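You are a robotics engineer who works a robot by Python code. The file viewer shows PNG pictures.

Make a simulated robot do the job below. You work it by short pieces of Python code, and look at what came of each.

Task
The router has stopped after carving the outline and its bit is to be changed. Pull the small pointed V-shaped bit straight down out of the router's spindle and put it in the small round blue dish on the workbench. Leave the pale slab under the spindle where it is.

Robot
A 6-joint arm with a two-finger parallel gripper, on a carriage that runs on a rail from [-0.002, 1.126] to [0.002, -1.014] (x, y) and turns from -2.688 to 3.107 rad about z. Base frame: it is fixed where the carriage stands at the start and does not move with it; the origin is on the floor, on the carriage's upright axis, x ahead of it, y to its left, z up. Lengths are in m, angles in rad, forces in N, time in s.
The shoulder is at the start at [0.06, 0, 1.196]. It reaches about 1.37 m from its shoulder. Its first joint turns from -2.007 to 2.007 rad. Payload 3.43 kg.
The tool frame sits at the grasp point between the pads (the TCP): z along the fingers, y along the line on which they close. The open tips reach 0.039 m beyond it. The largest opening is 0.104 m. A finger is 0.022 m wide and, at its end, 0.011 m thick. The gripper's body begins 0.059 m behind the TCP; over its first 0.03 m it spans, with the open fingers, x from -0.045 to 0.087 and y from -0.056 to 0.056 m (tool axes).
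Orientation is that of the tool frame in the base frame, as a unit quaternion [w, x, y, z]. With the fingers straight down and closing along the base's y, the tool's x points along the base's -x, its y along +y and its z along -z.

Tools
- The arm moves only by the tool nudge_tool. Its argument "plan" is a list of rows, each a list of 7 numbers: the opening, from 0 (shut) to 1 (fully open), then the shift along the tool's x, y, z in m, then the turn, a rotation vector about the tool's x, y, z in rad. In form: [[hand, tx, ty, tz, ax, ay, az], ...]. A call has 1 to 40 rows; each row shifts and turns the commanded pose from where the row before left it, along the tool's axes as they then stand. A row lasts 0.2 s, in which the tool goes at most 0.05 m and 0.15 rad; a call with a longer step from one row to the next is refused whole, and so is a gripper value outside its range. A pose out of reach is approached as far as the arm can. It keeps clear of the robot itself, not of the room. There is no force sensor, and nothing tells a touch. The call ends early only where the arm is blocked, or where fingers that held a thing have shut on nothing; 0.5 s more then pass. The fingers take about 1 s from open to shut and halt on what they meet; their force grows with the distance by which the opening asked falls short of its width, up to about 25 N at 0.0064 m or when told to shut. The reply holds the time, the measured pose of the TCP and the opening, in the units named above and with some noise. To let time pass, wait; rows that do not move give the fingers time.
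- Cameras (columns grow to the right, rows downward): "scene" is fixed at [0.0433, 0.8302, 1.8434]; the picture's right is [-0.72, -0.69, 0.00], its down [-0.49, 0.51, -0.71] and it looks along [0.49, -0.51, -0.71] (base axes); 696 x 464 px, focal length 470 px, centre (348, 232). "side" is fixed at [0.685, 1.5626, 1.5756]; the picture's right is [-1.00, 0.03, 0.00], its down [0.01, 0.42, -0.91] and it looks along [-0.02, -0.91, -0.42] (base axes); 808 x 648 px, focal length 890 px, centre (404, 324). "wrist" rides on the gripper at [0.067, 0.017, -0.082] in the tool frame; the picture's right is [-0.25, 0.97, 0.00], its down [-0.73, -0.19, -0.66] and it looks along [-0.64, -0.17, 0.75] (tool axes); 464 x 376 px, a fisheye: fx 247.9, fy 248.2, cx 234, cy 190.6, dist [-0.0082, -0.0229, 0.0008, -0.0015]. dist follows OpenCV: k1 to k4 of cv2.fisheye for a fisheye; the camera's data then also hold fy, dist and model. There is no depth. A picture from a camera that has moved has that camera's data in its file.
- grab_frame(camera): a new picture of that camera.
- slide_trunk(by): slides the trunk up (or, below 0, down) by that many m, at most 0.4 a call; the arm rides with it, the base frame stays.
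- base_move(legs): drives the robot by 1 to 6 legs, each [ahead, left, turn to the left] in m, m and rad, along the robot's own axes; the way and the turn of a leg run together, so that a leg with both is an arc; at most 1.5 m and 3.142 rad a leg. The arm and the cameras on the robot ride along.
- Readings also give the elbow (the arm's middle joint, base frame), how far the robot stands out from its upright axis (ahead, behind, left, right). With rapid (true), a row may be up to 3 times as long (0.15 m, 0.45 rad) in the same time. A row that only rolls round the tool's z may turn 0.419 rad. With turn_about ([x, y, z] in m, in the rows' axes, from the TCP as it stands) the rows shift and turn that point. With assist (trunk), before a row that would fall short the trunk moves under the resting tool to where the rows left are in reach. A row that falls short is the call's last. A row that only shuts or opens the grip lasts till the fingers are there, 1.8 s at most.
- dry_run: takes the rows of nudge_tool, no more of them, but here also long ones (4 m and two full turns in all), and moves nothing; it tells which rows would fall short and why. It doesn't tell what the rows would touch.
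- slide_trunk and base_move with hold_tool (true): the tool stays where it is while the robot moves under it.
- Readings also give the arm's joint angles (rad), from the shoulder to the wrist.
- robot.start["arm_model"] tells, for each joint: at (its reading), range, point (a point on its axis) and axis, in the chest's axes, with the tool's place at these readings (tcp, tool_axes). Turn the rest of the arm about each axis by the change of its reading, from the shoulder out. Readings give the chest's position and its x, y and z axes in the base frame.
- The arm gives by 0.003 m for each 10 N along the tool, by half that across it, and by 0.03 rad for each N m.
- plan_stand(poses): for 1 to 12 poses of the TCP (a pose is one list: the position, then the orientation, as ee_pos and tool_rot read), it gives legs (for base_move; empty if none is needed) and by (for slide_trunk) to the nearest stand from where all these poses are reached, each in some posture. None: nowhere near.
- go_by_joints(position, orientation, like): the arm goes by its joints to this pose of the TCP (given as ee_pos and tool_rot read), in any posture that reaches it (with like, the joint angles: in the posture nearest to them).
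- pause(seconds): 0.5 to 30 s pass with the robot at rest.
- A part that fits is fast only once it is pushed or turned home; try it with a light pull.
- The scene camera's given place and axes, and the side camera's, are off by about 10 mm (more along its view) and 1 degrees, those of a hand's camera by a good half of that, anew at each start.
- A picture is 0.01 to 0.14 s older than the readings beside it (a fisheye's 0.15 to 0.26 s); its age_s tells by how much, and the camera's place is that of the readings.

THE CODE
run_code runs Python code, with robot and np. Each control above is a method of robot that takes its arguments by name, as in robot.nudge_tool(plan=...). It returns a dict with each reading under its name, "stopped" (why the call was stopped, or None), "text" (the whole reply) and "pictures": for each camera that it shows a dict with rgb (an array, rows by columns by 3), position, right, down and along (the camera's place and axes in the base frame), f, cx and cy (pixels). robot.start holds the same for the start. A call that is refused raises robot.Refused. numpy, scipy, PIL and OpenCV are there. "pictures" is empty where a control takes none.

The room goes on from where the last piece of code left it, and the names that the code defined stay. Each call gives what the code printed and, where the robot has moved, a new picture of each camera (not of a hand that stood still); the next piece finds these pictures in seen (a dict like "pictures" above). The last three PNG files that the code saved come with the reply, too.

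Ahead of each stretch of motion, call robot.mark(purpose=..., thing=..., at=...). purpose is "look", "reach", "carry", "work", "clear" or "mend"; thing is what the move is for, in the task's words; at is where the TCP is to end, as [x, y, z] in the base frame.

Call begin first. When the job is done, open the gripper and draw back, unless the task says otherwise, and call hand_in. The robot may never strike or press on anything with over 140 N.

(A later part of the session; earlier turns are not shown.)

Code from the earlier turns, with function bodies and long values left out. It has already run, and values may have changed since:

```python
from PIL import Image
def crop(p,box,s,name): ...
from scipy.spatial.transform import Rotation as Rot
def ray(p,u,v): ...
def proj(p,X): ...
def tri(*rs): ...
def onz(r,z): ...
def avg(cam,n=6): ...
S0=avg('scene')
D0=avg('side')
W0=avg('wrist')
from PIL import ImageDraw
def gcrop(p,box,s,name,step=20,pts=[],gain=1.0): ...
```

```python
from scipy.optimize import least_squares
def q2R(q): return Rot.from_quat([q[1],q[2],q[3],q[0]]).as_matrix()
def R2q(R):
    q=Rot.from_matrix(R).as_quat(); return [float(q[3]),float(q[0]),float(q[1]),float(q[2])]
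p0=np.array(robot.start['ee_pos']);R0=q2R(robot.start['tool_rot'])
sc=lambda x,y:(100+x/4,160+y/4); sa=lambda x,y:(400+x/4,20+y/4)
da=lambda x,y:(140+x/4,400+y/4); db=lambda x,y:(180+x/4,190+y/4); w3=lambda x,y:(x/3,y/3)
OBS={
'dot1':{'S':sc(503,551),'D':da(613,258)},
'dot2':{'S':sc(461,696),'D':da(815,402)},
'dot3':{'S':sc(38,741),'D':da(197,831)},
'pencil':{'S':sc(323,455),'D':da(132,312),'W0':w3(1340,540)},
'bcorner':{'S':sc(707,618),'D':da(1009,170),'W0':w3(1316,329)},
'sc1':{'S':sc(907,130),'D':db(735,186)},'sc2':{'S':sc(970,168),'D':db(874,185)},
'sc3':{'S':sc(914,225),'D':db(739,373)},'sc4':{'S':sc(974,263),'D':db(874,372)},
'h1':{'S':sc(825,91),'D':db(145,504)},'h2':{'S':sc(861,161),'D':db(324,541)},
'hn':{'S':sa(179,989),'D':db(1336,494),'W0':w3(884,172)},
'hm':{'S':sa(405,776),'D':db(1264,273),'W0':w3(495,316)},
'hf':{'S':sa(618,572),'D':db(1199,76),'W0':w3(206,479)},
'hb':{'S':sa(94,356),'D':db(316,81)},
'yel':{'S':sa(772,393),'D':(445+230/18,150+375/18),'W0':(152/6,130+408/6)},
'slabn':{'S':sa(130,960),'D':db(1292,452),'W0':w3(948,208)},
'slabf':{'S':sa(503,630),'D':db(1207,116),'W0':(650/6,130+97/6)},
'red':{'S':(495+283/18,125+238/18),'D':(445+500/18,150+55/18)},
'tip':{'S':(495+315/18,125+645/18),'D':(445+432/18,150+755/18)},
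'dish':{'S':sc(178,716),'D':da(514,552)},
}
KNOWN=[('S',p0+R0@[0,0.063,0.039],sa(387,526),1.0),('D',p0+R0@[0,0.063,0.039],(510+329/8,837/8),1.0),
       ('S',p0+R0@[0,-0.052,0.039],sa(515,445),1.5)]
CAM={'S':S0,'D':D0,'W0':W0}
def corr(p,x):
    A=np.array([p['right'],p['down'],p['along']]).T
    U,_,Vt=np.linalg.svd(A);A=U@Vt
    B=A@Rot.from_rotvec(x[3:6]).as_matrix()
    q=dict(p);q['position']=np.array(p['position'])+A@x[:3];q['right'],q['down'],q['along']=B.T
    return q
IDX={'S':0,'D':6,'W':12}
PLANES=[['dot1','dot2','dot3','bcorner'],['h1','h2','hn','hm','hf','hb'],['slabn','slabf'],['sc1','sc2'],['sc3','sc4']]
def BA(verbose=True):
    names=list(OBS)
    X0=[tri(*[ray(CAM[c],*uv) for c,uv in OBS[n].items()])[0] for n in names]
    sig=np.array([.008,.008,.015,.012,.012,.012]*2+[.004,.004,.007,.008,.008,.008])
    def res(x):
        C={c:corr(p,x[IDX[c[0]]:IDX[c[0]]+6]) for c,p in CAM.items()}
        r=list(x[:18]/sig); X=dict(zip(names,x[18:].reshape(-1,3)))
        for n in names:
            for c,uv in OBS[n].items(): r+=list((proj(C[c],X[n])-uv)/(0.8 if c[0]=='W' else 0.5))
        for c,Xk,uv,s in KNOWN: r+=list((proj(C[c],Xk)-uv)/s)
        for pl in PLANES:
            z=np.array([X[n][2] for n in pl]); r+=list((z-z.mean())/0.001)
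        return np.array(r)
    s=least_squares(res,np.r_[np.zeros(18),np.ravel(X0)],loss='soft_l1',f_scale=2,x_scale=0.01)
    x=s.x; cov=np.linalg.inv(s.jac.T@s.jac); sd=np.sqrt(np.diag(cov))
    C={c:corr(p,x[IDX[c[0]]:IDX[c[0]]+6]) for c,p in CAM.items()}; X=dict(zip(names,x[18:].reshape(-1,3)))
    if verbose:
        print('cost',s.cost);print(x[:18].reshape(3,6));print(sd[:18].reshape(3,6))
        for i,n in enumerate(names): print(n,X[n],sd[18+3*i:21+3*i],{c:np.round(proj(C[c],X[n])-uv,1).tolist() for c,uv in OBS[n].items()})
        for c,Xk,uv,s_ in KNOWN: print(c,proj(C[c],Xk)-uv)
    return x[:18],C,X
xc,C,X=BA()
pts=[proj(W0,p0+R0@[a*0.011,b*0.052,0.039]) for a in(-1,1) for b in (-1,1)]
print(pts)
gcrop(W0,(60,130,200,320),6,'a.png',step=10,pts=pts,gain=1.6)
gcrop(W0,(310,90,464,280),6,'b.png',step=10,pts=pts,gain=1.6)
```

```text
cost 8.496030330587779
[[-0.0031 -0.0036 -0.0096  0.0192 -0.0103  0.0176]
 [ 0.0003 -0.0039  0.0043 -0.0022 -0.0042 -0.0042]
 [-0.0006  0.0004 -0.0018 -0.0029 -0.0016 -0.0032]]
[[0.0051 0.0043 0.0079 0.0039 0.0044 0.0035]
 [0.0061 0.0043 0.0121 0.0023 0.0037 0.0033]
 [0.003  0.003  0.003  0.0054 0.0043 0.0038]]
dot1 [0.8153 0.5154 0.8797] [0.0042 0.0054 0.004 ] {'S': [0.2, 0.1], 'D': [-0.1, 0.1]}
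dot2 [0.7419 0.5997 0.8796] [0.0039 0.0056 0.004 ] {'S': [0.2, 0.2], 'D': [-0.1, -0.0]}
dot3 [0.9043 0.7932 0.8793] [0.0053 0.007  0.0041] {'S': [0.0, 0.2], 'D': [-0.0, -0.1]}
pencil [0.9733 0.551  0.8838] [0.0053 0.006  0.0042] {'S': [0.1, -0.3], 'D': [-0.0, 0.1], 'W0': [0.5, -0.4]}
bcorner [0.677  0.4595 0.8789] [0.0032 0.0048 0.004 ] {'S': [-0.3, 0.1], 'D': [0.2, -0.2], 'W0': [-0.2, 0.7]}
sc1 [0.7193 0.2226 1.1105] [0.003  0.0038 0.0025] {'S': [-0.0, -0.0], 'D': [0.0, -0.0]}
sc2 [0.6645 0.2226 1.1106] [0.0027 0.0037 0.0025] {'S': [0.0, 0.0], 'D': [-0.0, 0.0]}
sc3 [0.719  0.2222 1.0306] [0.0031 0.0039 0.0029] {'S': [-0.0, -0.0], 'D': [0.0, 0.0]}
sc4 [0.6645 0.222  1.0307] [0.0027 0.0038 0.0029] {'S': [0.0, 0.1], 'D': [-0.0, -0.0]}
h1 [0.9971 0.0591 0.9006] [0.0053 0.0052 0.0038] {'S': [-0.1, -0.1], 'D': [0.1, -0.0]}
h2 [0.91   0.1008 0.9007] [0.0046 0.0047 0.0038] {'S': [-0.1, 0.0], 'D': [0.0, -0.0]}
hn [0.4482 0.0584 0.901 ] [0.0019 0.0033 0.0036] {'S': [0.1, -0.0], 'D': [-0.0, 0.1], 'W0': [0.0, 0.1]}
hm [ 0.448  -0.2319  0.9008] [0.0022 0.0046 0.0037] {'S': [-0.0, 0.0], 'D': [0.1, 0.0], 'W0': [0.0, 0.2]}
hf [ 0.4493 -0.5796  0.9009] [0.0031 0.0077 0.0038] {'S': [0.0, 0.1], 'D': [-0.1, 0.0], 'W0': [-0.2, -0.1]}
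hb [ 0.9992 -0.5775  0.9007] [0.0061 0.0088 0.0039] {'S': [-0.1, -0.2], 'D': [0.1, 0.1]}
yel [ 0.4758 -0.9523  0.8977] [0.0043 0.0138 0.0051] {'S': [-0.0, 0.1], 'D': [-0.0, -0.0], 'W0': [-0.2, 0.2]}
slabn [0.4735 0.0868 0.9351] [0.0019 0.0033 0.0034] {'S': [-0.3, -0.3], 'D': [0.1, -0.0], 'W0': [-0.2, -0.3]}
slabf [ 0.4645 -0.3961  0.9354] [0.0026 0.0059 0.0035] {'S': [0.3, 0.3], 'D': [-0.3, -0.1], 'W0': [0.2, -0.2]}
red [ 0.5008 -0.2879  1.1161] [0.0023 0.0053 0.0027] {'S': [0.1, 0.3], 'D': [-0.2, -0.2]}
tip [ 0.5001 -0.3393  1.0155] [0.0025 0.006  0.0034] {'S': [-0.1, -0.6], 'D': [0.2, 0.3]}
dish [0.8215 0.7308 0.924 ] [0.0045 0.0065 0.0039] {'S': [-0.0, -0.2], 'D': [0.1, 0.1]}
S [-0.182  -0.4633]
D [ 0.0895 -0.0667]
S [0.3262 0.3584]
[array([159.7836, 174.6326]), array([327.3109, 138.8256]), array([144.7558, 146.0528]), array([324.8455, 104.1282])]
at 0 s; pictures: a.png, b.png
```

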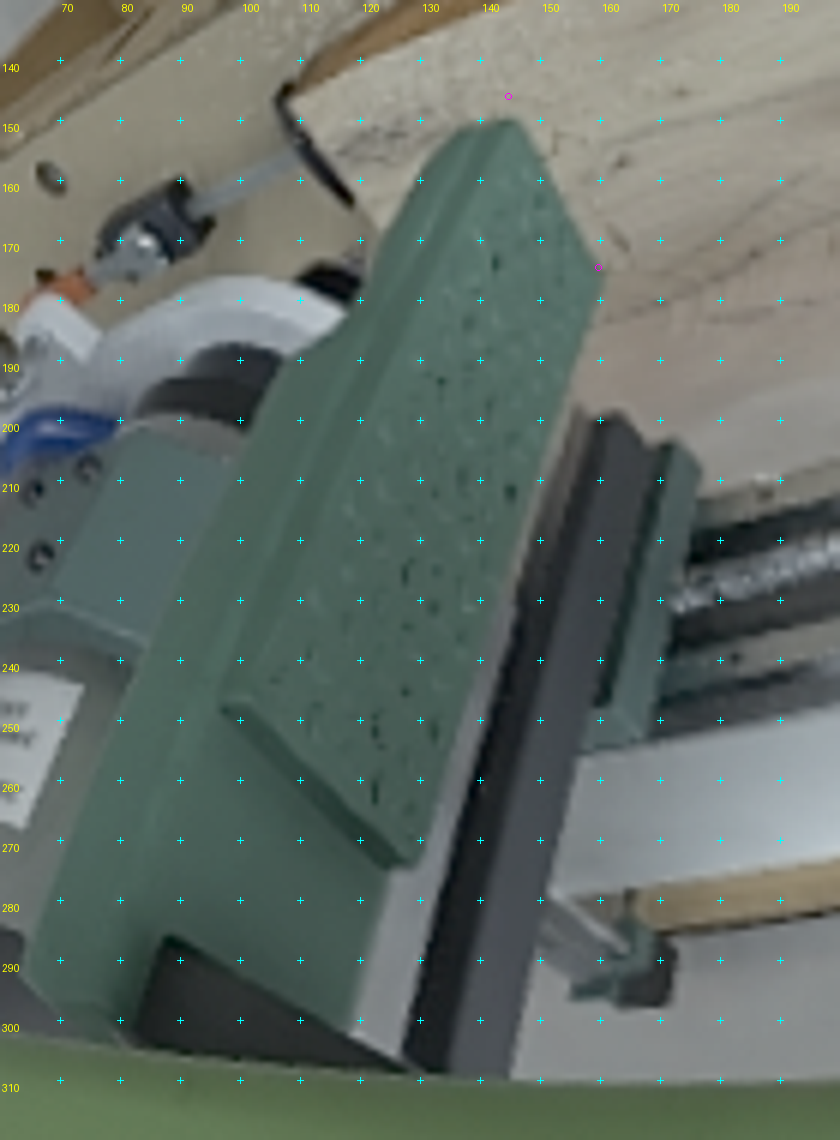

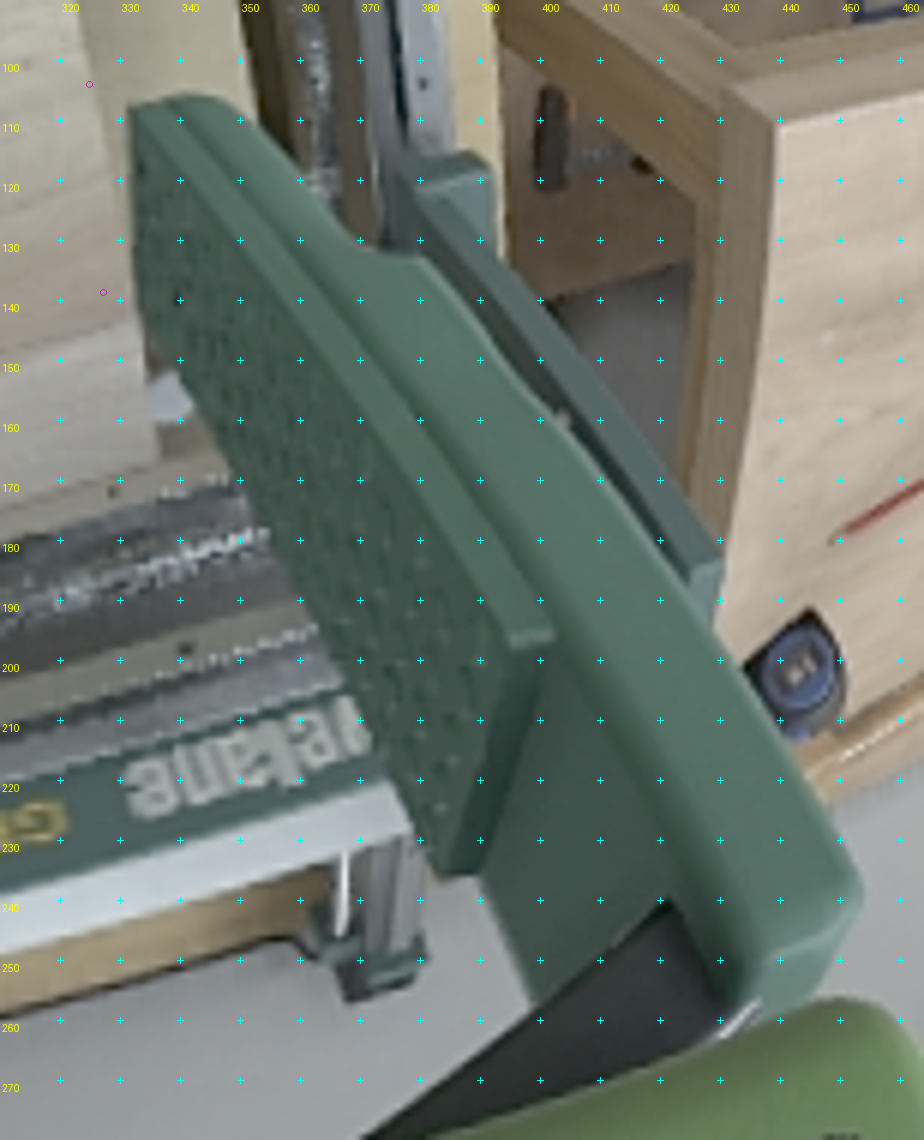

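```python
S,D,W=C['S'],C['D'],C['W0']
def ony(r,y):
    o,d=r; return o+d*(y-o[1])/d[1]
def onx(r,x):
    o,d=r; return o+d*(x-o[0])/d[0]
print('spoil corner near',onz(ray(D,*db(1408,588)),0.9008),'far',onz(ray(D,*db(1214,25)),0.9008), onz(ray(S,*sa(117,1088)),0.9008),onz(ray(S,*sa(692,520)),0.9008))
print('table corner',tri(ray(S,*sc(1140,752)),ray(D,*db(1443,937))))
print('end plate near top',tri(ray(S,*sc(1228,572)),ray(D,*db(1447,615))))
print('tab',tri(ray(S,470+645/8,90+385/8),ray(D,420+618/8,120+255/8)))
for n,uv in dict(nutbot_front=(445+445/18,150+560/18),nuttop_front=(445+445/18,150+425/18)).items(): print(n,ony(ray(D,*uv),-0.339+0.015))
for n,uv in dict(nutL=(445+315/18,150+470/18),nutR=(445+575/18,150+470/18),headtop=(445+432/18,150+635/18),ringR=(420+577/8,120+290/8),mountR=(497,110)).items(): print(n,ony(ray(D,*uv),-0.339))
print('ring bottom front',ony(ray(D,420+410/8,120+350/8),-0.339+0.047))
for uv in [da(354,565),da(672,540),da(530,454),da(500,655)]: print('dish rim',onz(ray(D,*uv),0.924))
AM=robot.start['arm_model']
def fk(q,chest=np.array([0,0,1.1957])):
    T=np.eye(4); pts=[]
    for i in range(7):
        ax=np.array(AM['axis'][i]);pt=np.array(AM['point'][i])
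        pts.append(T[:3,:3]@pt+T[:3,3]+chest)
        if np.linalg.norm(ax)<.5: continue
        Rr=Rot.from_rotvec(ax/np.linalg.norm(ax)*(q[i]-AM['at'][i])).as_matrix()
        M=np.eye(4);M[:3,:3]=Rr;M[:3,3]=pt-Rr@pt;T=T@M
    return T[:3,:3]@AM['tcp']+T[:3,3]+chest,T[:3,:3]@np.array(AM['tool_axes']).T,np.array(pts)
def ik(p,R,q0,chest):
    def f(q):
        a,B,_=fk(q,chest); return np.r_[a-p,0.3*Rot.from_matrix(B@R.T).as_rotvec(),q[2]]
    s=least_squares(f,q0); return s.x,s.cost
def Rside(yaw,pitch=0):
    B=np.array([[0,0,-1],[0,1,0],[1,0,0.]]).T
    return Rot.from_euler('z',yaw).as_matrix()@Rot.from_euler('y',pitch).as_matrix()@B
bit=np.array([0.500,-0.339,1.030])
Rd=Rside(0.6,np.pi/2)
for yaw in [0,-0.2,-0.35]:
    Rg=Rside(yaw)
    poses=[list(bit-Rg[:,2]*0.13)+R2q(Rg),list(bit-Rg[:,2]*0.028)+R2q(Rg),list(bit-Rg[:,2]*0.028-[0,0,0.04])+R2q(Rg),list(bit-Rg[:,2]*0.13-[0,0,0.04])+R2q(Rg),[0.82,0.73,0.93]+R2q(Rd),[0.82,0.73,1.05]+R2q(Rd)]
    print(yaw,robot.plan_stand(poses=[[float(a) for a in p] for p in poses])['text'])
    for by in [0.2,0.3]:
        for p in poses[:3]+poses[4:5]:
            print('  ',by,ik(np.array(p[:3]),q2R(p[3:]),np.array([1,0.8,0,2.3,-1,-1.4,0.]) if p[1]<0 else np.array([-.6,0.8,0,1.5,0,0.8,0.]),np.array([0,by,1.1957]))[0])
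```

```text
spoil corner near [0.4298 0.1579 0.9008] far [ 0.4284 -0.6894  0.9008] [0.4283 0.155  0.9008] [ 0.4377 -0.6952  0.9008]
table corner (array([0.435 , 0.3176, 0.8206]), [0.0003, 0.0003])
end plate near top (array([0.4314, 0.2446, 0.9329]), [0.0034, 0.0034])
tab (array([ 0.4338, -0.4084,  1.0882]), [0.0002, 0.0002])
nutbot_front [ 0.5014 -0.324   1.045 ]
nuttop_front [ 0.502  -0.324   1.0616]
nutL [ 0.5161 -0.339   1.052 ]
nutR [ 0.4845 -0.339   1.0519]
headtop [ 0.5012 -0.339   1.0313]
ringR [ 0.4532 -0.339   1.0958]
mountR [ 0.4472 -0.339   1.195 ]
ring bottom front [ 0.5025 -0.292   1.0917]
dish rim [0.8665 0.7357 0.924 ]
dish rim [0.7766 0.7261 0.924 ]
dish rim [0.8221 0.6849 0.924 ]
dish rim [0.8202 0.7752 0.924 ]
0 legs: [[-0.0004, 0.2268, 0.0], [0.0, 0.0, 0.262]]
by: 0.0
   0.2 [ 1.3955  1.0715  0.      2.346  -1.4019 -1.6183 -0.2719]
   0.2 [ 1.2197  1.0649 -0.      2.2901 -1.2268 -1.6437 -0.2008]
   0.2 [ 1.2197  1.1317 -0.      2.2631 -1.2298 -1.657  -0.2383]
   0.2 [-0.6089  1.0576 -0.      1.4708 -0.      0.6132  0.0091]
   0.3 [ 1.4225  1.061   0.      2.1354 -1.4226 -1.5788 -0.0542]
   0.3 [ 1.2711  1.0634 -0.      2.0853 -1.2709 -1.5728 -0.0068]
   0.3 [ 1.2711  1.1245  0.      2.0607 -1.2712 -1.5836 -0.0417]
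   0.3 [-0.5149  1.0094  0.      1.6238 -0.0001  0.5084 -0.085 ]
-0.2 legs: [[-0.0004, 0.2268, 0.0], [0.0, 0.0, 0.262]]
by: 0.0
   0.2 [ 1.3567  1.1027 -0.      2.4818 -1.1926 -1.7441 -0.4097]
   0.2 [ 1.1799  1.0772  0.      2.3803 -1.0029 -1.7447 -0.265 ]
   0.2 [ 1.1799  1.1467 -0.      2.3516 -1.0094 -1.7666 -0.3001]
   0.2 [-0.6089  1.0576 -0.      1.4708 -0.      0.6132  0.0091]
   0.3 [ 1.3934  1.0639  0.      2.2783 -1.2001 -1.6442 -0.1868]
   0.3 [ 1.2409  1.0602 -0.      2.1824 -1.043  -1.6218 -0.0873]
   0.3 [ 1.2409  1.1239  0.      2.1569 -1.045  -1.6409 -0.1202]
   0.3 [-0.5149  1.0094  0.      1.6238 -0.0001  0.5084 -0.085 ]
-0.35 legs: [[-0.0004, 0.2268, 0.0], [0.0, 0.0, 0.262]]
by: 0.0
   0.2 [ 1.3011  1.1391 -0.      2.5733 -1.0299 -1.89   -0.4816]
   0.2 [ 1.1352  1.09   -0.      2.4382 -0.8233 -1.8407 -0.2802]
   0.2 [ 1.1352  1.1612 -0.      2.4082 -0.8321 -1.8686 -0.3119]
   0.2 [-0.6089  1.0576 -0.      1.4708 -0.      0.6132  0.0091]
   0.3 [ 1.351   1.0761 -0.      2.3744 -1.0226 -1.7355 -0.2625]
   0.3 [ 1.2062  1.0618 -0.      2.2458 -0.8628 -1.6792 -0.1258]
   0.3 [ 1.2062  1.1272 -0.      2.2194 -0.8664 -1.7046 -0.1558]
   0.3 [-0.5149  1.0094  0.      1.6238 -0.0001  0.5084 -0.085 ]
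at 0 s; pictures: scene, wrist, side
```

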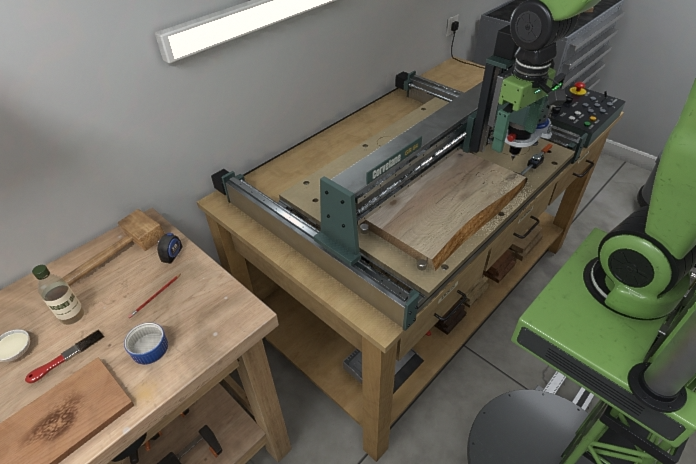

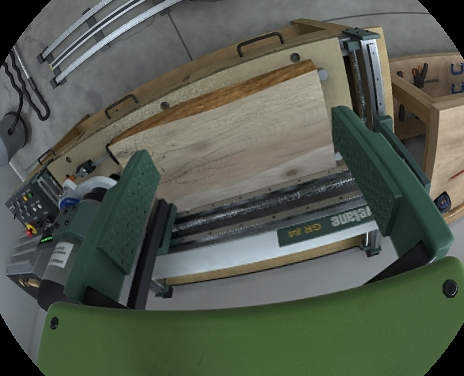

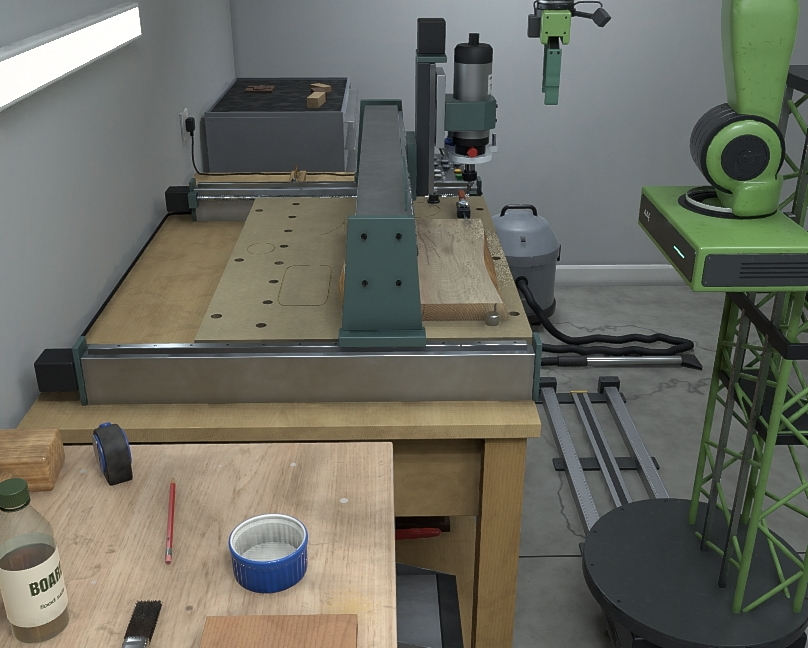

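```python
from scipy.spatial.transform import Slerp
def Rtop(yaw,pitch=0):
    B=np.array([[0,0,1],[0,-1,0],[1,0,0.]]).T
    return Rot.from_euler('z',yaw).as_matrix()@Rot.from_euler('y',pitch).as_matrix()@B
chest=np.array([0,0.22,1.1957])
qa=ik(p0,R0,np.array(robot.start['joint angles']),chest)[0]
Rg=Rtop(0.0)
ppre=bit-Rg[:,2]*0.12+[0,0,0.005]
qb=ik(ppre,Rg,np.array([1.4,1.07,0,2.3,1.7,1.6,-0.2]),chest)[0]
print(qa,qb)
for t in np.linspace(0,1,11):
    p,R,pts=fk(qa+(qb-qa)*t,chest); print(round(t,1),p,R[:,2],R[:,0],pts[5])
print('slerp', Rot.from_matrix(Rg@R0.T).as_rotvec())
q=qa
for t in np.linspace(0,1,11):
    R=Rot.from_rotvec(Rot.from_matrix(Rg@R0.T).as_rotvec()*t).as_matrix()@R0
    p=p0+(ppre-p0)*t
    q,c=ik(p,R,q,chest); print(round(t,1),q,R[:,2],fk(q,chest)[2][5])
print('line with joint-path orientation')
q=qa
for t in np.linspace(0,1,11):
    R=fk(qa+(qb-qa)*t,chest)[1]
    p=p0+(ppre-p0)*t
    q,c=ik(p,R,q,chest); print(round(t,1),q,R[:,2],fk(q,chest)[2][5])
```

```text
[ 0.6692  0.1053 -0.      2.4152 -0.0068  0.6232 -0.5415] [ 1.3844  1.0576 -0.      2.3037  1.7529  1.6112 -0.2161]
0.0 [ 0.3917 -0.0435  1.3154] [-0.0042 -0.0017 -1.    ] [-0.9925  0.1218  0.0038] [ 0.3927 -0.0431  1.5299]
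0.1 [ 0.3863 -0.0461  1.2813] [-0.0547  0.2008 -0.9781] [-0.9292  0.3483  0.1234] [ 0.3981 -0.0891  1.4911]
0.2 [ 0.3872 -0.0481  1.2528] [-0.0411  0.4032 -0.9142] [-0.8088  0.5238  0.2673] [ 0.3961 -0.1346  1.4489]
0.3 [ 0.3944 -0.0538  1.229 ] [ 0.0366  0.5797 -0.814 ] [-0.6489  0.6333  0.4217] [ 0.3867 -0.1781  1.4036]
0.4 [ 0.4065 -0.067   1.2082] [ 0.1696  0.7067 -0.6869] [-0.4714  0.6703  0.5731] [ 0.3702 -0.2186  1.3556]
0.5 [ 0.4205 -0.0904  1.1885] [ 0.3416  0.7661 -0.5445] [-0.2989  0.6379  0.7097] [ 0.3473 -0.2548  1.3053]
0.6 [ 0.4323 -0.1253  1.1675] [ 0.531   0.7474 -0.3993] [-0.1517  0.5476  0.8229] [ 0.3185 -0.2856  1.2531]
0.7 [ 0.4378 -0.1708  1.143 ] [ 0.7132  0.6495 -0.2637] [-0.0445  0.4174  0.9076] [ 0.2848 -0.3102  1.1995]
0.8 [ 0.4327 -0.2245  1.1133] [ 0.8645  0.4804 -0.1477] [0.0151 0.2689 0.963 ] [ 0.2473 -0.3276  1.1449]
0.9 [ 0.414  -0.2823  1.0774] [ 0.9648  0.2565 -0.0586] [0.0274 0.1237 0.9919] [ 0.2071 -0.3374  1.0899]
1.0 [ 0.38  -0.339  1.035] [ 1. -0.  0.] [0. 0. 1.] [ 0.1655 -0.3391  1.0349]
slerp [ 2.155  -0.1341 -2.1637]
0.0 [ 0.6692  0.1053 -0.      2.4152 -0.0068  0.6232 -0.5415] [-0.0041 -0.0018 -1.    ] [ 0.3927 -0.0431  1.5299]
0.1 [ 0.8071  0.2029 -0.      2.379   0.2615  0.7085 -0.6798] [ 0.0319  0.2099 -0.9772] [ 0.3838 -0.118   1.497 ]
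0.2 [ 0.9283  0.3079 -0.      2.3459  0.4676  0.8157 -0.7467] [ 0.1111  0.3993 -0.9101] [ 0.3656 -0.1882  1.4546]
0.3 [ 1.0338  0.4168  0.      2.3169  0.6341  0.9302 -0.7616] [ 0.2261  0.5487 -0.8048] [ 0.3398 -0.2499  1.4039]
0.4 [ 1.125   0.5264 -0.      2.2933  0.7806  1.0439 -0.7412] [ 0.3662  0.6445 -0.6713] [ 0.3086 -0.3     1.3472]
0.5 [ 1.2027  0.6337 -0.      2.2765  0.9205  1.1531 -0.6965] [ 0.5184  0.6776 -0.5217] [ 0.2748 -0.3367  1.2871]
0.6 [ 1.2675  0.7363  0.      2.2674  1.0626  1.2562 -0.6337] [ 0.6686  0.645  -0.3701] [ 0.2413 -0.3592  1.2265]
0.7 [ 1.3191  0.8319 -0.      2.2666  1.2129  1.3533 -0.556 ] [ 0.8029  0.5498 -0.2304] [ 0.2113 -0.3684  1.1685]
0.8 [ 1.3568  0.9186  0.      2.2736  1.3757  1.445  -0.4634] [ 0.9089  0.4007 -0.1156] [ 0.1874 -0.3659  1.1158]
0.9 [ 1.379   0.9945 -0.      2.287   1.5545  1.5318 -0.3525] [ 0.9767  0.2116 -0.0363] [ 0.1717 -0.3549  1.0708]
1.0 [ 1.3844  1.0576  0.      2.3037  1.7529  1.6112 -0.2161] [ 1. -0.  0.] [ 0.1655 -0.3391  1.0349]
line with joint-path orientation
0.0 [ 0.6692  0.1053 -0.      2.4152 -0.0068  0.6232 -0.5415] [-0.0042 -0.0017 -1.    ] [ 0.3927 -0.0431  1.5299]
0.1 [ 0.7763  0.2156 -0.      2.3574  0.1536  0.7562 -0.5288] [-0.0547  0.2008 -0.9781] [ 0.4024 -0.1161  1.4972]
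0.2 [ 0.88    0.3271  0.      2.3043  0.2954  0.885  -0.492 ] [-0.0411  0.4032 -0.9142] [ 0.3983 -0.1891  1.4554]
0.3 [ 0.9789  0.4373  0.      2.2592  0.4326  1.0046 -0.442 ] [ 0.0366  0.5797 -0.814 ] [ 0.3804 -0.2565  1.4059]
0.4 [ 1.0718  0.5438 -0.      2.2252  0.5746  1.1113 -0.3864] [ 0.1696  0.7067 -0.6869] [ 0.3507 -0.3133  1.3506]
0.5 [ 1.1573  0.6449 -0.      2.205   0.7276  1.2033 -0.3319] [ 0.3416  0.7661 -0.5445] [ 0.3126 -0.3556  1.292 ]
0.6 [ 1.2336  0.7396  0.      2.2001  0.8959  1.2817 -0.2848] [ 0.531   0.7474 -0.3993] [ 0.2709 -0.3812  1.2328]
0.7 [ 1.2981  0.8276  0.      2.2105  1.0821  1.3515 -0.2507] [ 0.7132  0.6495 -0.2637] [ 0.2306 -0.3897  1.1756]
0.8 [ 1.3476  0.9095 -0.      2.2345  1.2872  1.4219 -0.2321] [ 0.8645  0.4804 -0.1477] [ 0.1969 -0.383   1.1227]
0.9 [ 1.3779  0.986   0.      2.2678  1.5109  1.505  -0.2249] [ 0.9648  0.2565 -0.0586] [ 0.1742 -0.3645  1.0756]
1.0 [ 1.3844  1.0576  0.      2.3037  1.7529  1.6112 -0.2161] [ 1. -0.  0.] [ 0.1655 -0.3391  1.0349]
at 0 s; pictures: none, as the robot has not moved
```

```python
def state(n=5):
    rs=[robot.grab_frame(camera='wrist') for i in range(n)]
    p=np.mean([r['ee_pos'] for r in rs],0)
    R=Rot.from_matrix([q2R(r['tool_rot']) for r in rs]).mean().as_matrix()
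    return p,R,np.mean([r['gripper_width'] for r in rs])
def rows_from(poses,hands):
    rows=[]
    for (pa,Ra),(pb,Rb),h in zip(poses[:-1],poses[1:],hands):
        rows.append([float(h)]+[float(a) for a in Ra.T@(pb-pa)]+[float(a) for a in Rot.from_matrix(Ra.T@Rb).as_rotvec()])
    return rows
def prof(n,ramp=3):
    w=np.array([min(1,(i+1)/(ramp+1),(n-i)/(ramp+1)) for i in range(n)]); return np.r_[0,np.cumsum(w)/w.sum()]
def line(pa,Ra,pb,Rb,n,ramp=3):
    rv=Rot.from_matrix(Rb@Ra.T).as_rotvec()
    return [(pa+(pb-pa)*t,Rot.from_rotvec(rv*t).as_matrix()@Ra) for t in prof(n,ramp)]
robot.mark(purpose='reach',thing='V-shaped bit',at=[0.473,-0.339,1.031])
r=robot.base_move(legs=[[0,0.22,0]],hold_tool=True); print(r['text'])
g=robot.grab_frame(camera='wrist'); print(g.keys())
p=np.array(r['ee_pos']);R=q2R(r['tool_rot'])
ppre=np.array([0.385,-0.339,1.031])
path=line(p,R,ppre,Rg,25); plan=rows_from(path,np.linspace(1,0.4,26)[1:])
print(Rot.from_matrix(Rg@R.T).as_rotvec(),max(np.linalg.norm(a[4:]) for a in plan))
print(robot.dry_run(plan=plan)['text'])
```

```text
clock: 2.1
ee_pos: [0.3913, -0.046, 1.3146]
tool_rot: [-0.002, 0.061, 0.998, -0.001]
gripper_width: 0.1042
joint angles: [0.326, 0.014, 0.0, 2.534, -0.003, 0.597, -0.202]
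elbow: [0.1137, 0.0488, 1.8852]
trunk travel left (down, up): [-0.811, 0.179]
robot x, y, heading: [0.0015, 0.0692, 0.006]
stands out: [0.463, 0.247, 1.289, 1.312]
chest position: [-0.0004, 0.0682, 1.1954]
chest axes: [[1.0, 0.0, 0.0001], [0.0, 1.0, 0.0001], [-0.0001, -0.0001, 1.0]]
cut short: leg 1
dict_keys(['stopped', 'text', 'taken', 'pictures'])
[ 2.155  -0.1341 -2.1637] 0.13894104070840252
would fall short: row 2, 3, 4, 5, 6, 7, 8, 9, 10, 11, 12, 13, 14, 15, 16, 17, 18, 19, 20, 21, 22, 23, 24, 25 (row 2: the arm would meet the robot's body; short by 0.006 m and 0.035 rad; the last pose is in reach with the trunk moved by 0.05 m; with assist the robot looks for a place from which the rows are in reach)
at 2 s; pictures: scene, wrist, side
```

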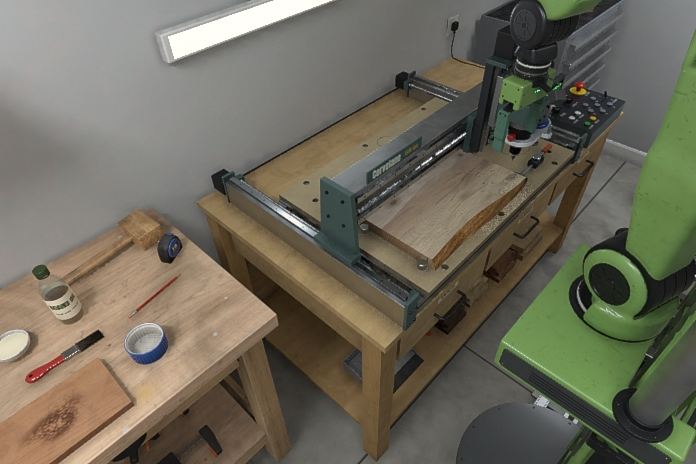

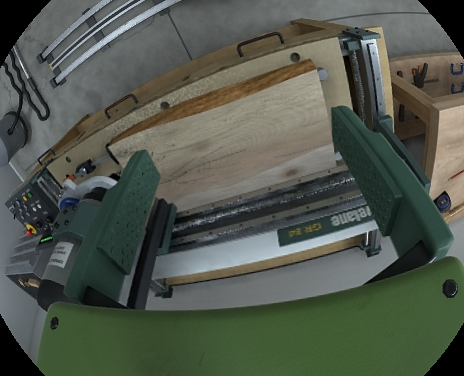

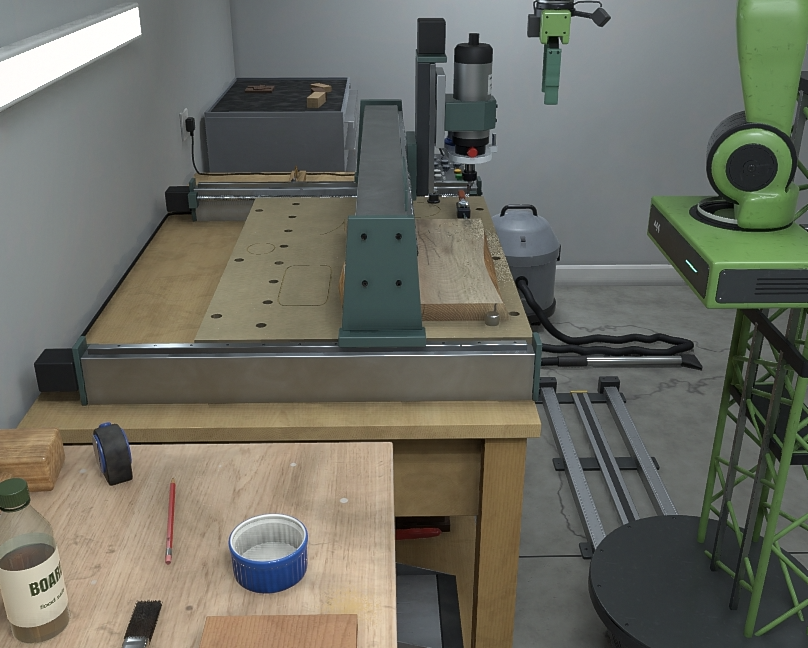

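```python
qn=np.array(r['joint angles']);chest=np.array(r['chest position']);pn,Rn=p,R
def jpath(qs,n=10):
    out=[fk(qs[0],chest)[:2]]
    for a,b in zip(qs[:-1],qs[1:]):
        for t in np.linspace(0,1,n+1)[1:]: out.append(fk(a+(b-a)*t,chest)[:2])
    return out
def dry(poses):
    return robot.dry_run(plan=rows_from(poses,[1]*len(poses)))['text']
def dq(**k):
    q=qn.copy()
    for a,b in k.items(): q[int(a[1])]=b
    return q
print('j1 only',dry(jpath([qn,dq(q0=1.326)])))
print('j1 neg',dry(jpath([qn,dq(q0=-0.674)])))
print('j5 only',dry(jpath([qn,dq(q4=1.0)])))
print('j2 only',dry(jpath([qn,dq(q1=0.5)])))
for s in [0.1,0.2,0.4,0.7]:
    print('pitch',s,dry(jpath([qn,dq(q1=s,q3=2.4),dq(q1=s,q3=2.4,q0=1.326)])))
gcrop(seen['scene'],(440,150,696,464),4,'a.png',gain=1.3)
gcrop(seen['side'],(620,0,808,340),4,'b.png',gain=1.3)
```

```text
j1 only would fall short: row 1, 2, 3, 4, 5, 6, 7, 8, 9, 10 (row 1: the arm would meet the robot's body; short by 0.021 m and 0.052 rad; another posture of the arm reaches the last pose; with assist the robot looks for a place from which the rows are in reach)
j1 neg would fall short: row 8, 9, 10 (row 8: the arm would meet the robot's body; short by 0.034 m and 0.105 rad; no clear posture reaches the last pose from here; with assist the robot looks for a place from which the rows are in reach)
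j5 only every row is in reach
j2 only every row is in reach
pitch 0.1 would fall short: row 11, 12, 13, 14, 15, 16, 17, 18, 19, 20 (row 11: the arm would meet the robot's body; short by 0.024 m and 0.052 rad; another posture of the arm reaches the last pose; with assist the robot looks for a place from which the rows are in reach)
pitch 0.2 would fall short: row 11, 12, 13, 14, 15, 16, 17, 18, 19, 20 (row 11: the arm would meet the robot's body; short by 0.025 m and 0.052 rad; another posture of the arm reaches the last pose; with assist the robot looks for a place from which the rows are in reach)
pitch 0.4 would fall short: row 11, 12, 13, 14, 15, 16, 17, 18, 19, 20 (row 11: the arm would meet the robot's body; short by 0.025 m and 0.052 rad; another posture of the arm reaches the last pose; with assist the robot looks for a place from which the rows are in reach)
pitch 0.7 would fall short: row 11, 12, 13, 14, 15, 16, 17, 18, 19, 20 (row 11: the arm would meet the robot's body; short by 0.024 m and 0.052 rad; another posture of the arm reaches the last pose; with assist the robot looks for a place from which the rows are in reach)
at 2 s; pictures: scene, wrist, side, a.png, b.png
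```

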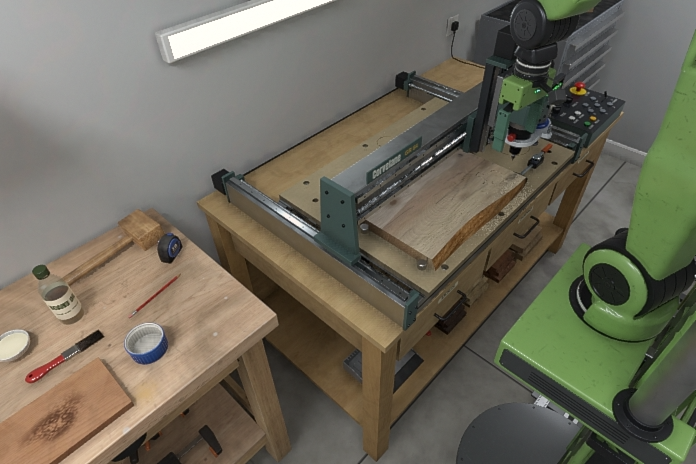

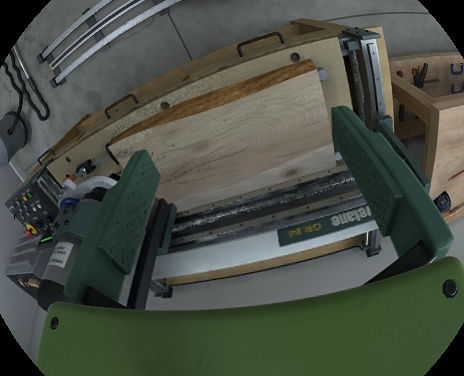

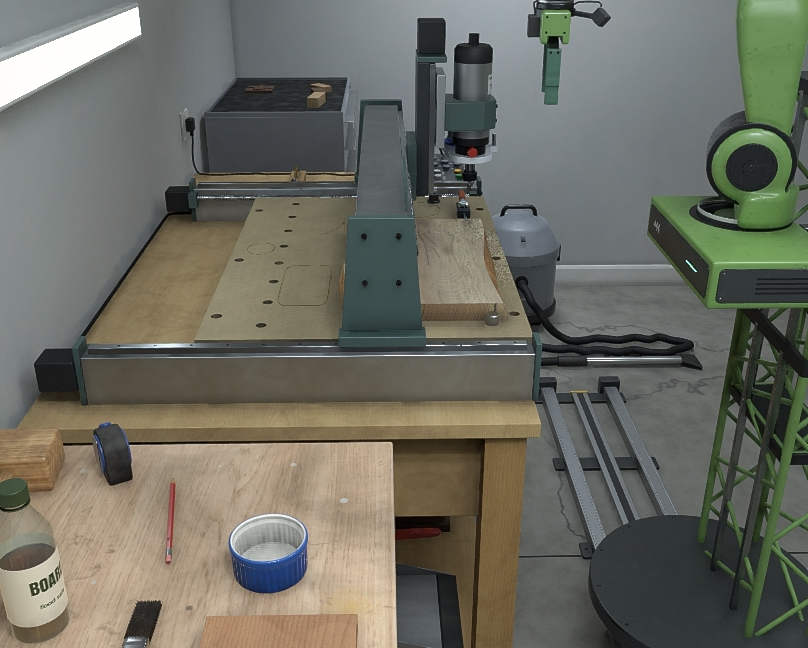

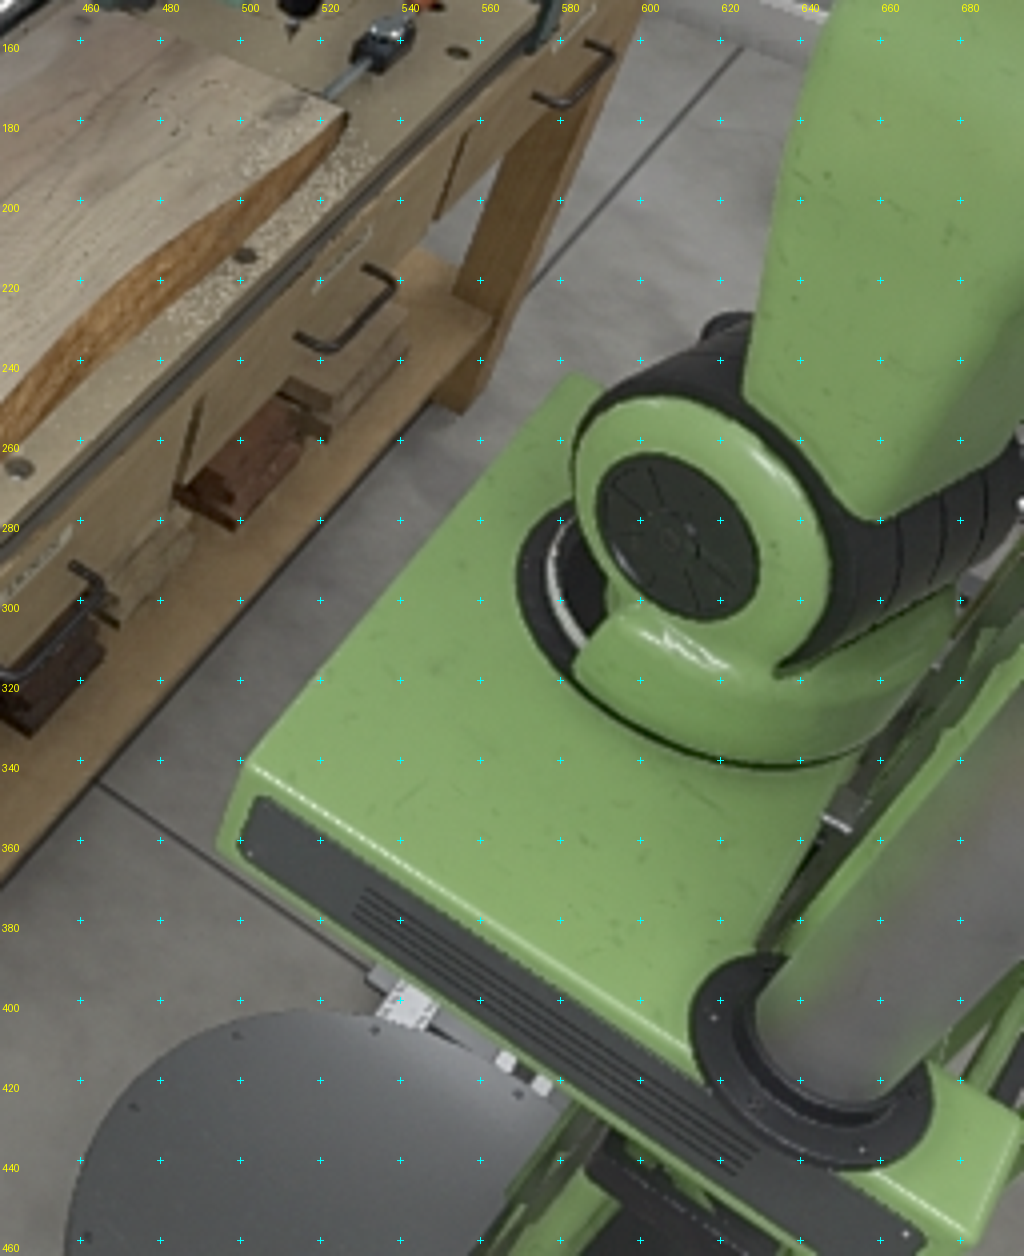

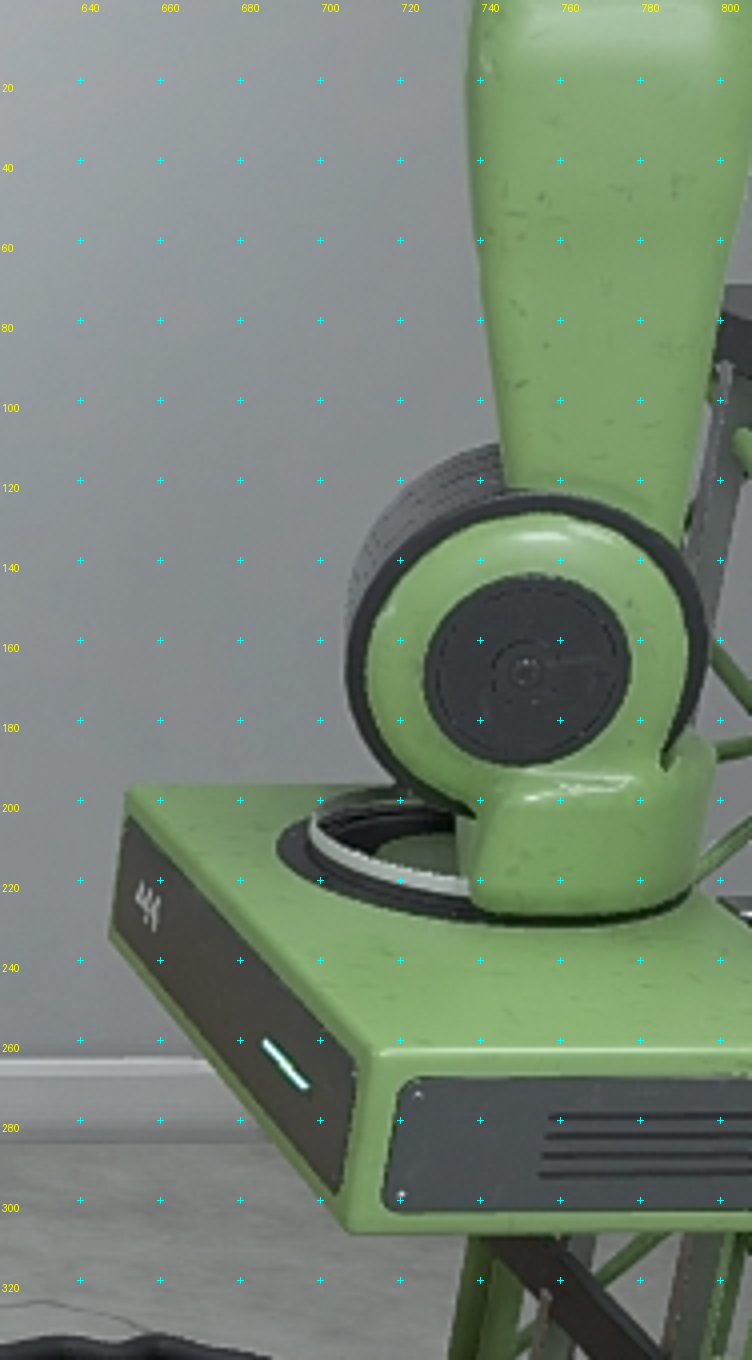

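```python
def arc_leg(h0,dy,dth):
    s=np.sinc(dth/2/np.pi); a=-(h0+dth/2)
    return [float(-np.sin(a)*dy/s),float(np.cos(a)*dy/s),float(dth)]
leg=arc_leg(0.0,0.231,-0.98);print(leg)
Rg=Rtop(-0.3)
robot.mark(purpose='reach',thing='V-shaped bit',at=[float(a) for a in bit-Rg[:,2]*0.028])
r=robot.base_move(legs=[leg],hold_tool=True); print(r['text'])
p=np.array(r['ee_pos']);R=q2R(r['tool_rot'])
ppre=bit-Rg[:,2]*0.11
path=line(p,R,ppre,Rg,27); plan=rows_from(path,np.linspace(1,0.4,28)[1:])
print(Rot.from_matrix(Rg@R.T).as_rotvec(),max(np.linalg.norm(a[4:]) for a in plan))
print(robot.dry_run(plan=plan)['text'])
```

```text
[-0.11319, 0.2122094401865082, -0.98]
clock: 10.6
ee_pos: [0.3908, -0.0475, 1.3153]
tool_rot: [-0.002, 0.066, 0.998, -0.001]
gripper_width: 0.1042
joint angles: [-0.297, 0.155, 0.0, 2.346, -0.009, 0.641, -0.548]
elbow: [0.1515, 0.15, 1.8682]
trunk travel left (down, up): [-0.811, 0.179]
robot x, y, heading: [0.0001, 0.2965, -0.983]
stands out: [1.361, 0.957, 0.695, 0.963]
chest position: [0.0001, 0.2981, 1.1947]
chest axes: [[0.5527, -0.8334, 0.0002], [0.8334, 0.5527, 0.0], [-0.0001, 0.0002, 1.0]]
[-2.0858  0.4602  2.1365] 0.12587899942585198
would fall short: row 9, 10, 11, 12, 13, 14, 15, 16, 17, 18, 19, 20, 21, 22, 23, 24, 25, 26, 27 (row 9: joint 3 at its end (1 is at the shoulder); short by 0.004 m and 0.035 rad; another posture of the arm reaches the last pose; with assist the robot looks for a place from which the rows are in reach)
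at 11 s; pictures: scene, wrist, side
```

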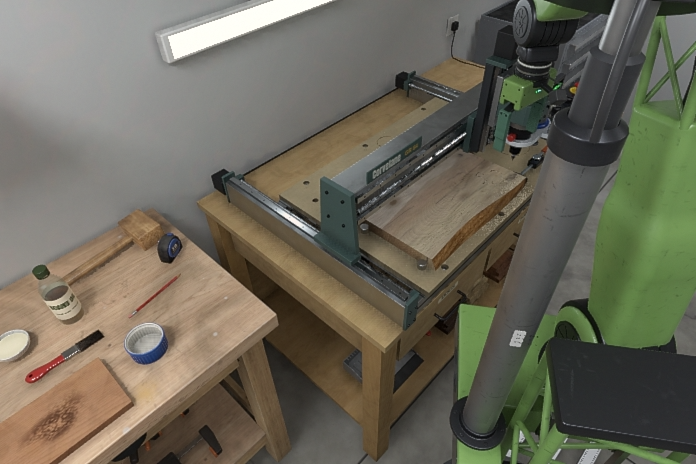

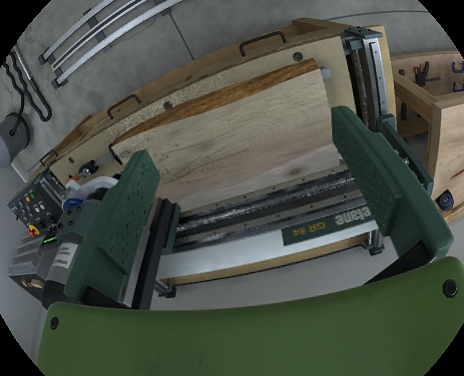

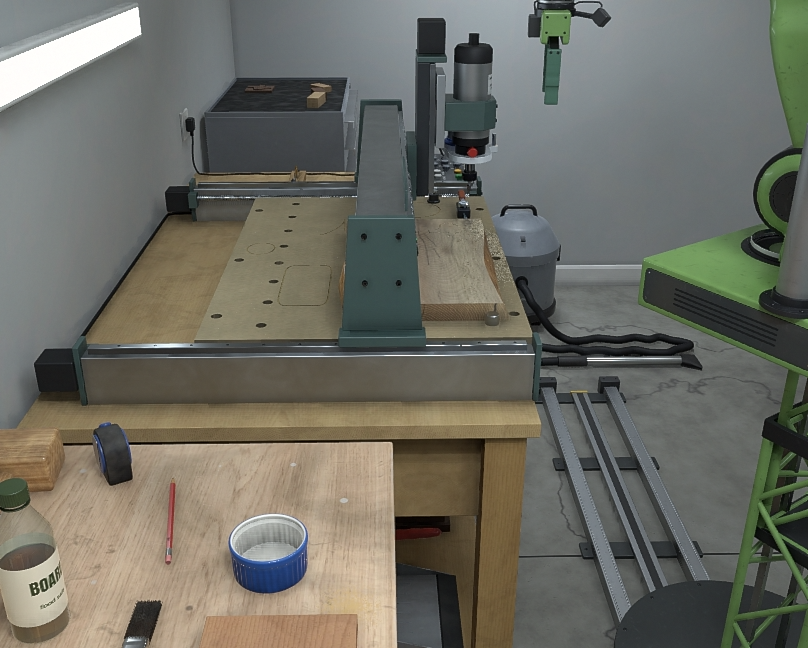

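```python
def setchest(r):
    global CP,CR
    CP=np.array(r['chest position']);CR=np.array(r['chest axes']).T
def FK(q):
    p,R,pts=fk(q,np.zeros(3)); return CR@p+CP,CR@R,pts@CR.T+CP
def IK(p,R,q0): return ik(CR.T@(p-CP),CR.T@R,q0,np.zeros(3))[0]
setchest(r);qn=np.array(r['joint angles']);print(FK(qn)[0],p)
rv=Rot.from_matrix(Rg@R.T).as_rotvec(); a=np.linalg.norm(rv); rv=rv/a*(a-2*np.pi)
ts=prof(27)
path=[(p+(ppre-p)*t,Rot.from_rotvec(rv*t).as_matrix()@R) for t in ts]
hands=np.linspace(1,0.4,28)
plan=rows_from(path,hands[1:])
q=qn
for (a,B),h in list(zip(path,hands))[1::2]:
    q=IK(a,B,q)
    pts=[a+B@[sx*0.011,sy*(0.052*h+0.02),0.039] for sx in(-1,1) for sy in (-1,1)]+[a+B@[x,sy*0.06,z] for x in(-0.045,0.1) for sy in(-1,1) for z in(-0.059,-0.12)]
    print(a,q,round(min(np.hypot(k[0]-0.5,k[1]+0.339) for k in pts),3),round(max(k[0] for k in pts),3))
print(max(np.linalg.norm(a[4:]) for a in plan),robot.dry_run(plan=plan)['text'])
```

```text
[ 0.3912 -0.0478  1.3138] [ 0.3908 -0.0475  1.3153]
[ 0.3908 -0.0502  1.3123] [-0.282   0.1617  0.      2.3408  0.0288  0.6526 -0.57  ] 0.232 0.445
[ 0.3911 -0.0637  1.2975] [-0.2127  0.2073  0.      2.325   0.1953  0.6885 -0.6521] 0.208 0.448
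[ 0.3914 -0.0853  1.2737] [-0.1097  0.2851  0.      2.3049  0.4275  0.7632 -0.7466] 0.183 0.451
[ 0.3917 -0.1069  1.2499] [-0.017   0.3677 -0.      2.2915  0.6244  0.85   -0.8012] 0.175 0.448
[ 0.3921 -0.1284  1.2261] [ 0.0651  0.4536  0.      2.2848  0.797   0.9422 -0.8253] 0.163 0.453
[ 0.3924 -0.15    1.2024] [ 0.1364  0.5413 -0.      2.2848  0.9551  1.0363 -0.8272] 0.139 0.458
[ 0.3928 -0.1716  1.1786] [ 0.1967  0.6292  0.      2.2914  1.1058  1.1314 -0.8123] 0.127 0.46
[ 0.3931 -0.1932  1.1548] [ 0.2455  0.7159 -0.      2.3039  1.2543  1.2282 -0.7836] 0.12 0.458
[ 0.3935 -0.2148  1.131 ] [ 0.282   0.8     0.      2.3216  1.4045  1.3279 -0.7411] 0.113 0.454
[ 0.3938 -0.2363  1.1073] [ 0.3054  0.8797 -0.      2.3431  1.5594  1.432  -0.6823] 0.087 0.447
[ 0.3941 -0.2579  1.0835] [ 0.3142  0.9531  0.      2.3666  1.7229  1.5403 -0.6017] 0.072 0.439
[ 0.3945 -0.2795  1.0597] [ 0.3074  1.018  -0.      2.3895  1.8998  1.6492 -0.4907] 0.07 0.436
[ 0.3948 -0.2984  1.0389] [ 0.2885  1.0653  0.      2.4065  2.0709  1.7371 -0.3604] 0.077 0.443
[ 0.3949 -0.3065  1.03  ] [ 0.2769  1.0823  0.      2.4122  2.15    1.7696 -0.2934] 0.082 0.444
0.1359203883732984 every row is in reach
at 11 s; pictures: scene, wrist, side
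```

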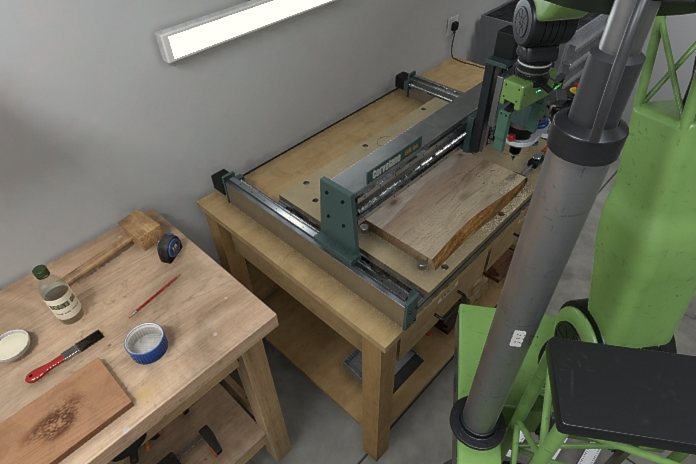

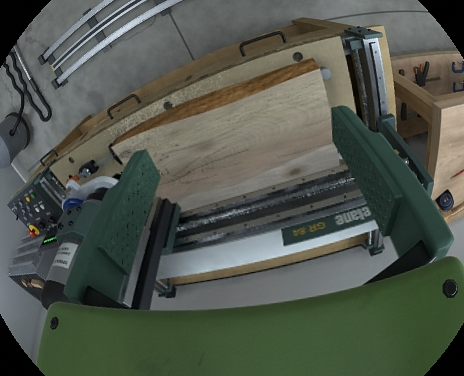

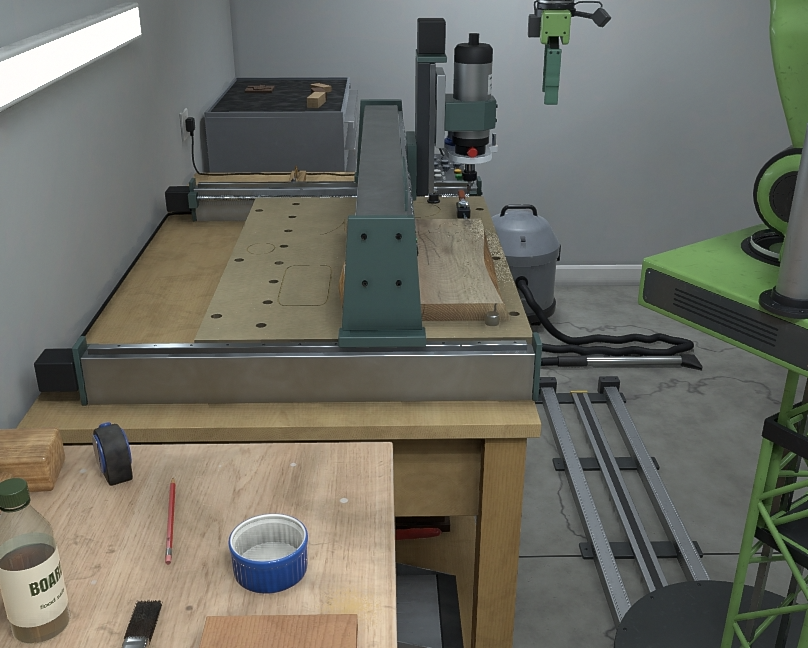

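```python
robot.mark(purpose='reach',thing='V-shaped bit',at=[float(a) for a in bit-Rg[:,2]*0.028])
r=robot.nudge_tool(plan=plan); print(r['text']); r1=r
pc,Rc=path[-1]
S1=avg('scene');D1=avg('side');W1=avg('wrist',8)
print(proj(corr(W1,xc[12:]),X['tip']))
gcrop(W1,(0,0,464,376),3,'a.png',gain=1.3)
gcrop(D1,(440,110,620,230),6,'b.png',step=10,gain=1.3)
gcrop(W1,(170,20,290,170),8,'c.png',step=10,gain=1.4)
```

```text
clock: 16.5
ee_pos: [0.3948, -0.3072, 1.0293]
tool_rot: [0.108, 0.698, -0.104, 0.7]
gripper_width: 0.042
joint angles: [0.274, 1.087, 0.0, 2.41, 2.154, 1.775, -0.298]
elbow: [0.2265, -0.3539, 1.4769]
joints allow a turn about the tool's z of: [3.316, -2.618]
trunk travel left (down, up): [-0.811, 0.179]
robot x, y, heading: [0.0001, 0.2966, -0.983]
stands out: [1.361, 0.957, 0.695, 0.963]
chest position: [0.0004, 0.2979, 1.1947]
chest axes: [[0.5527, -0.8334, -0.0001], [0.8334, 0.5527, -0.0001], [0.0001, -0.0001, 1.0]]
[239.0473 114.9593]
at 16 s; pictures: scene, wrist, side, a.png, b.png, c.png
```

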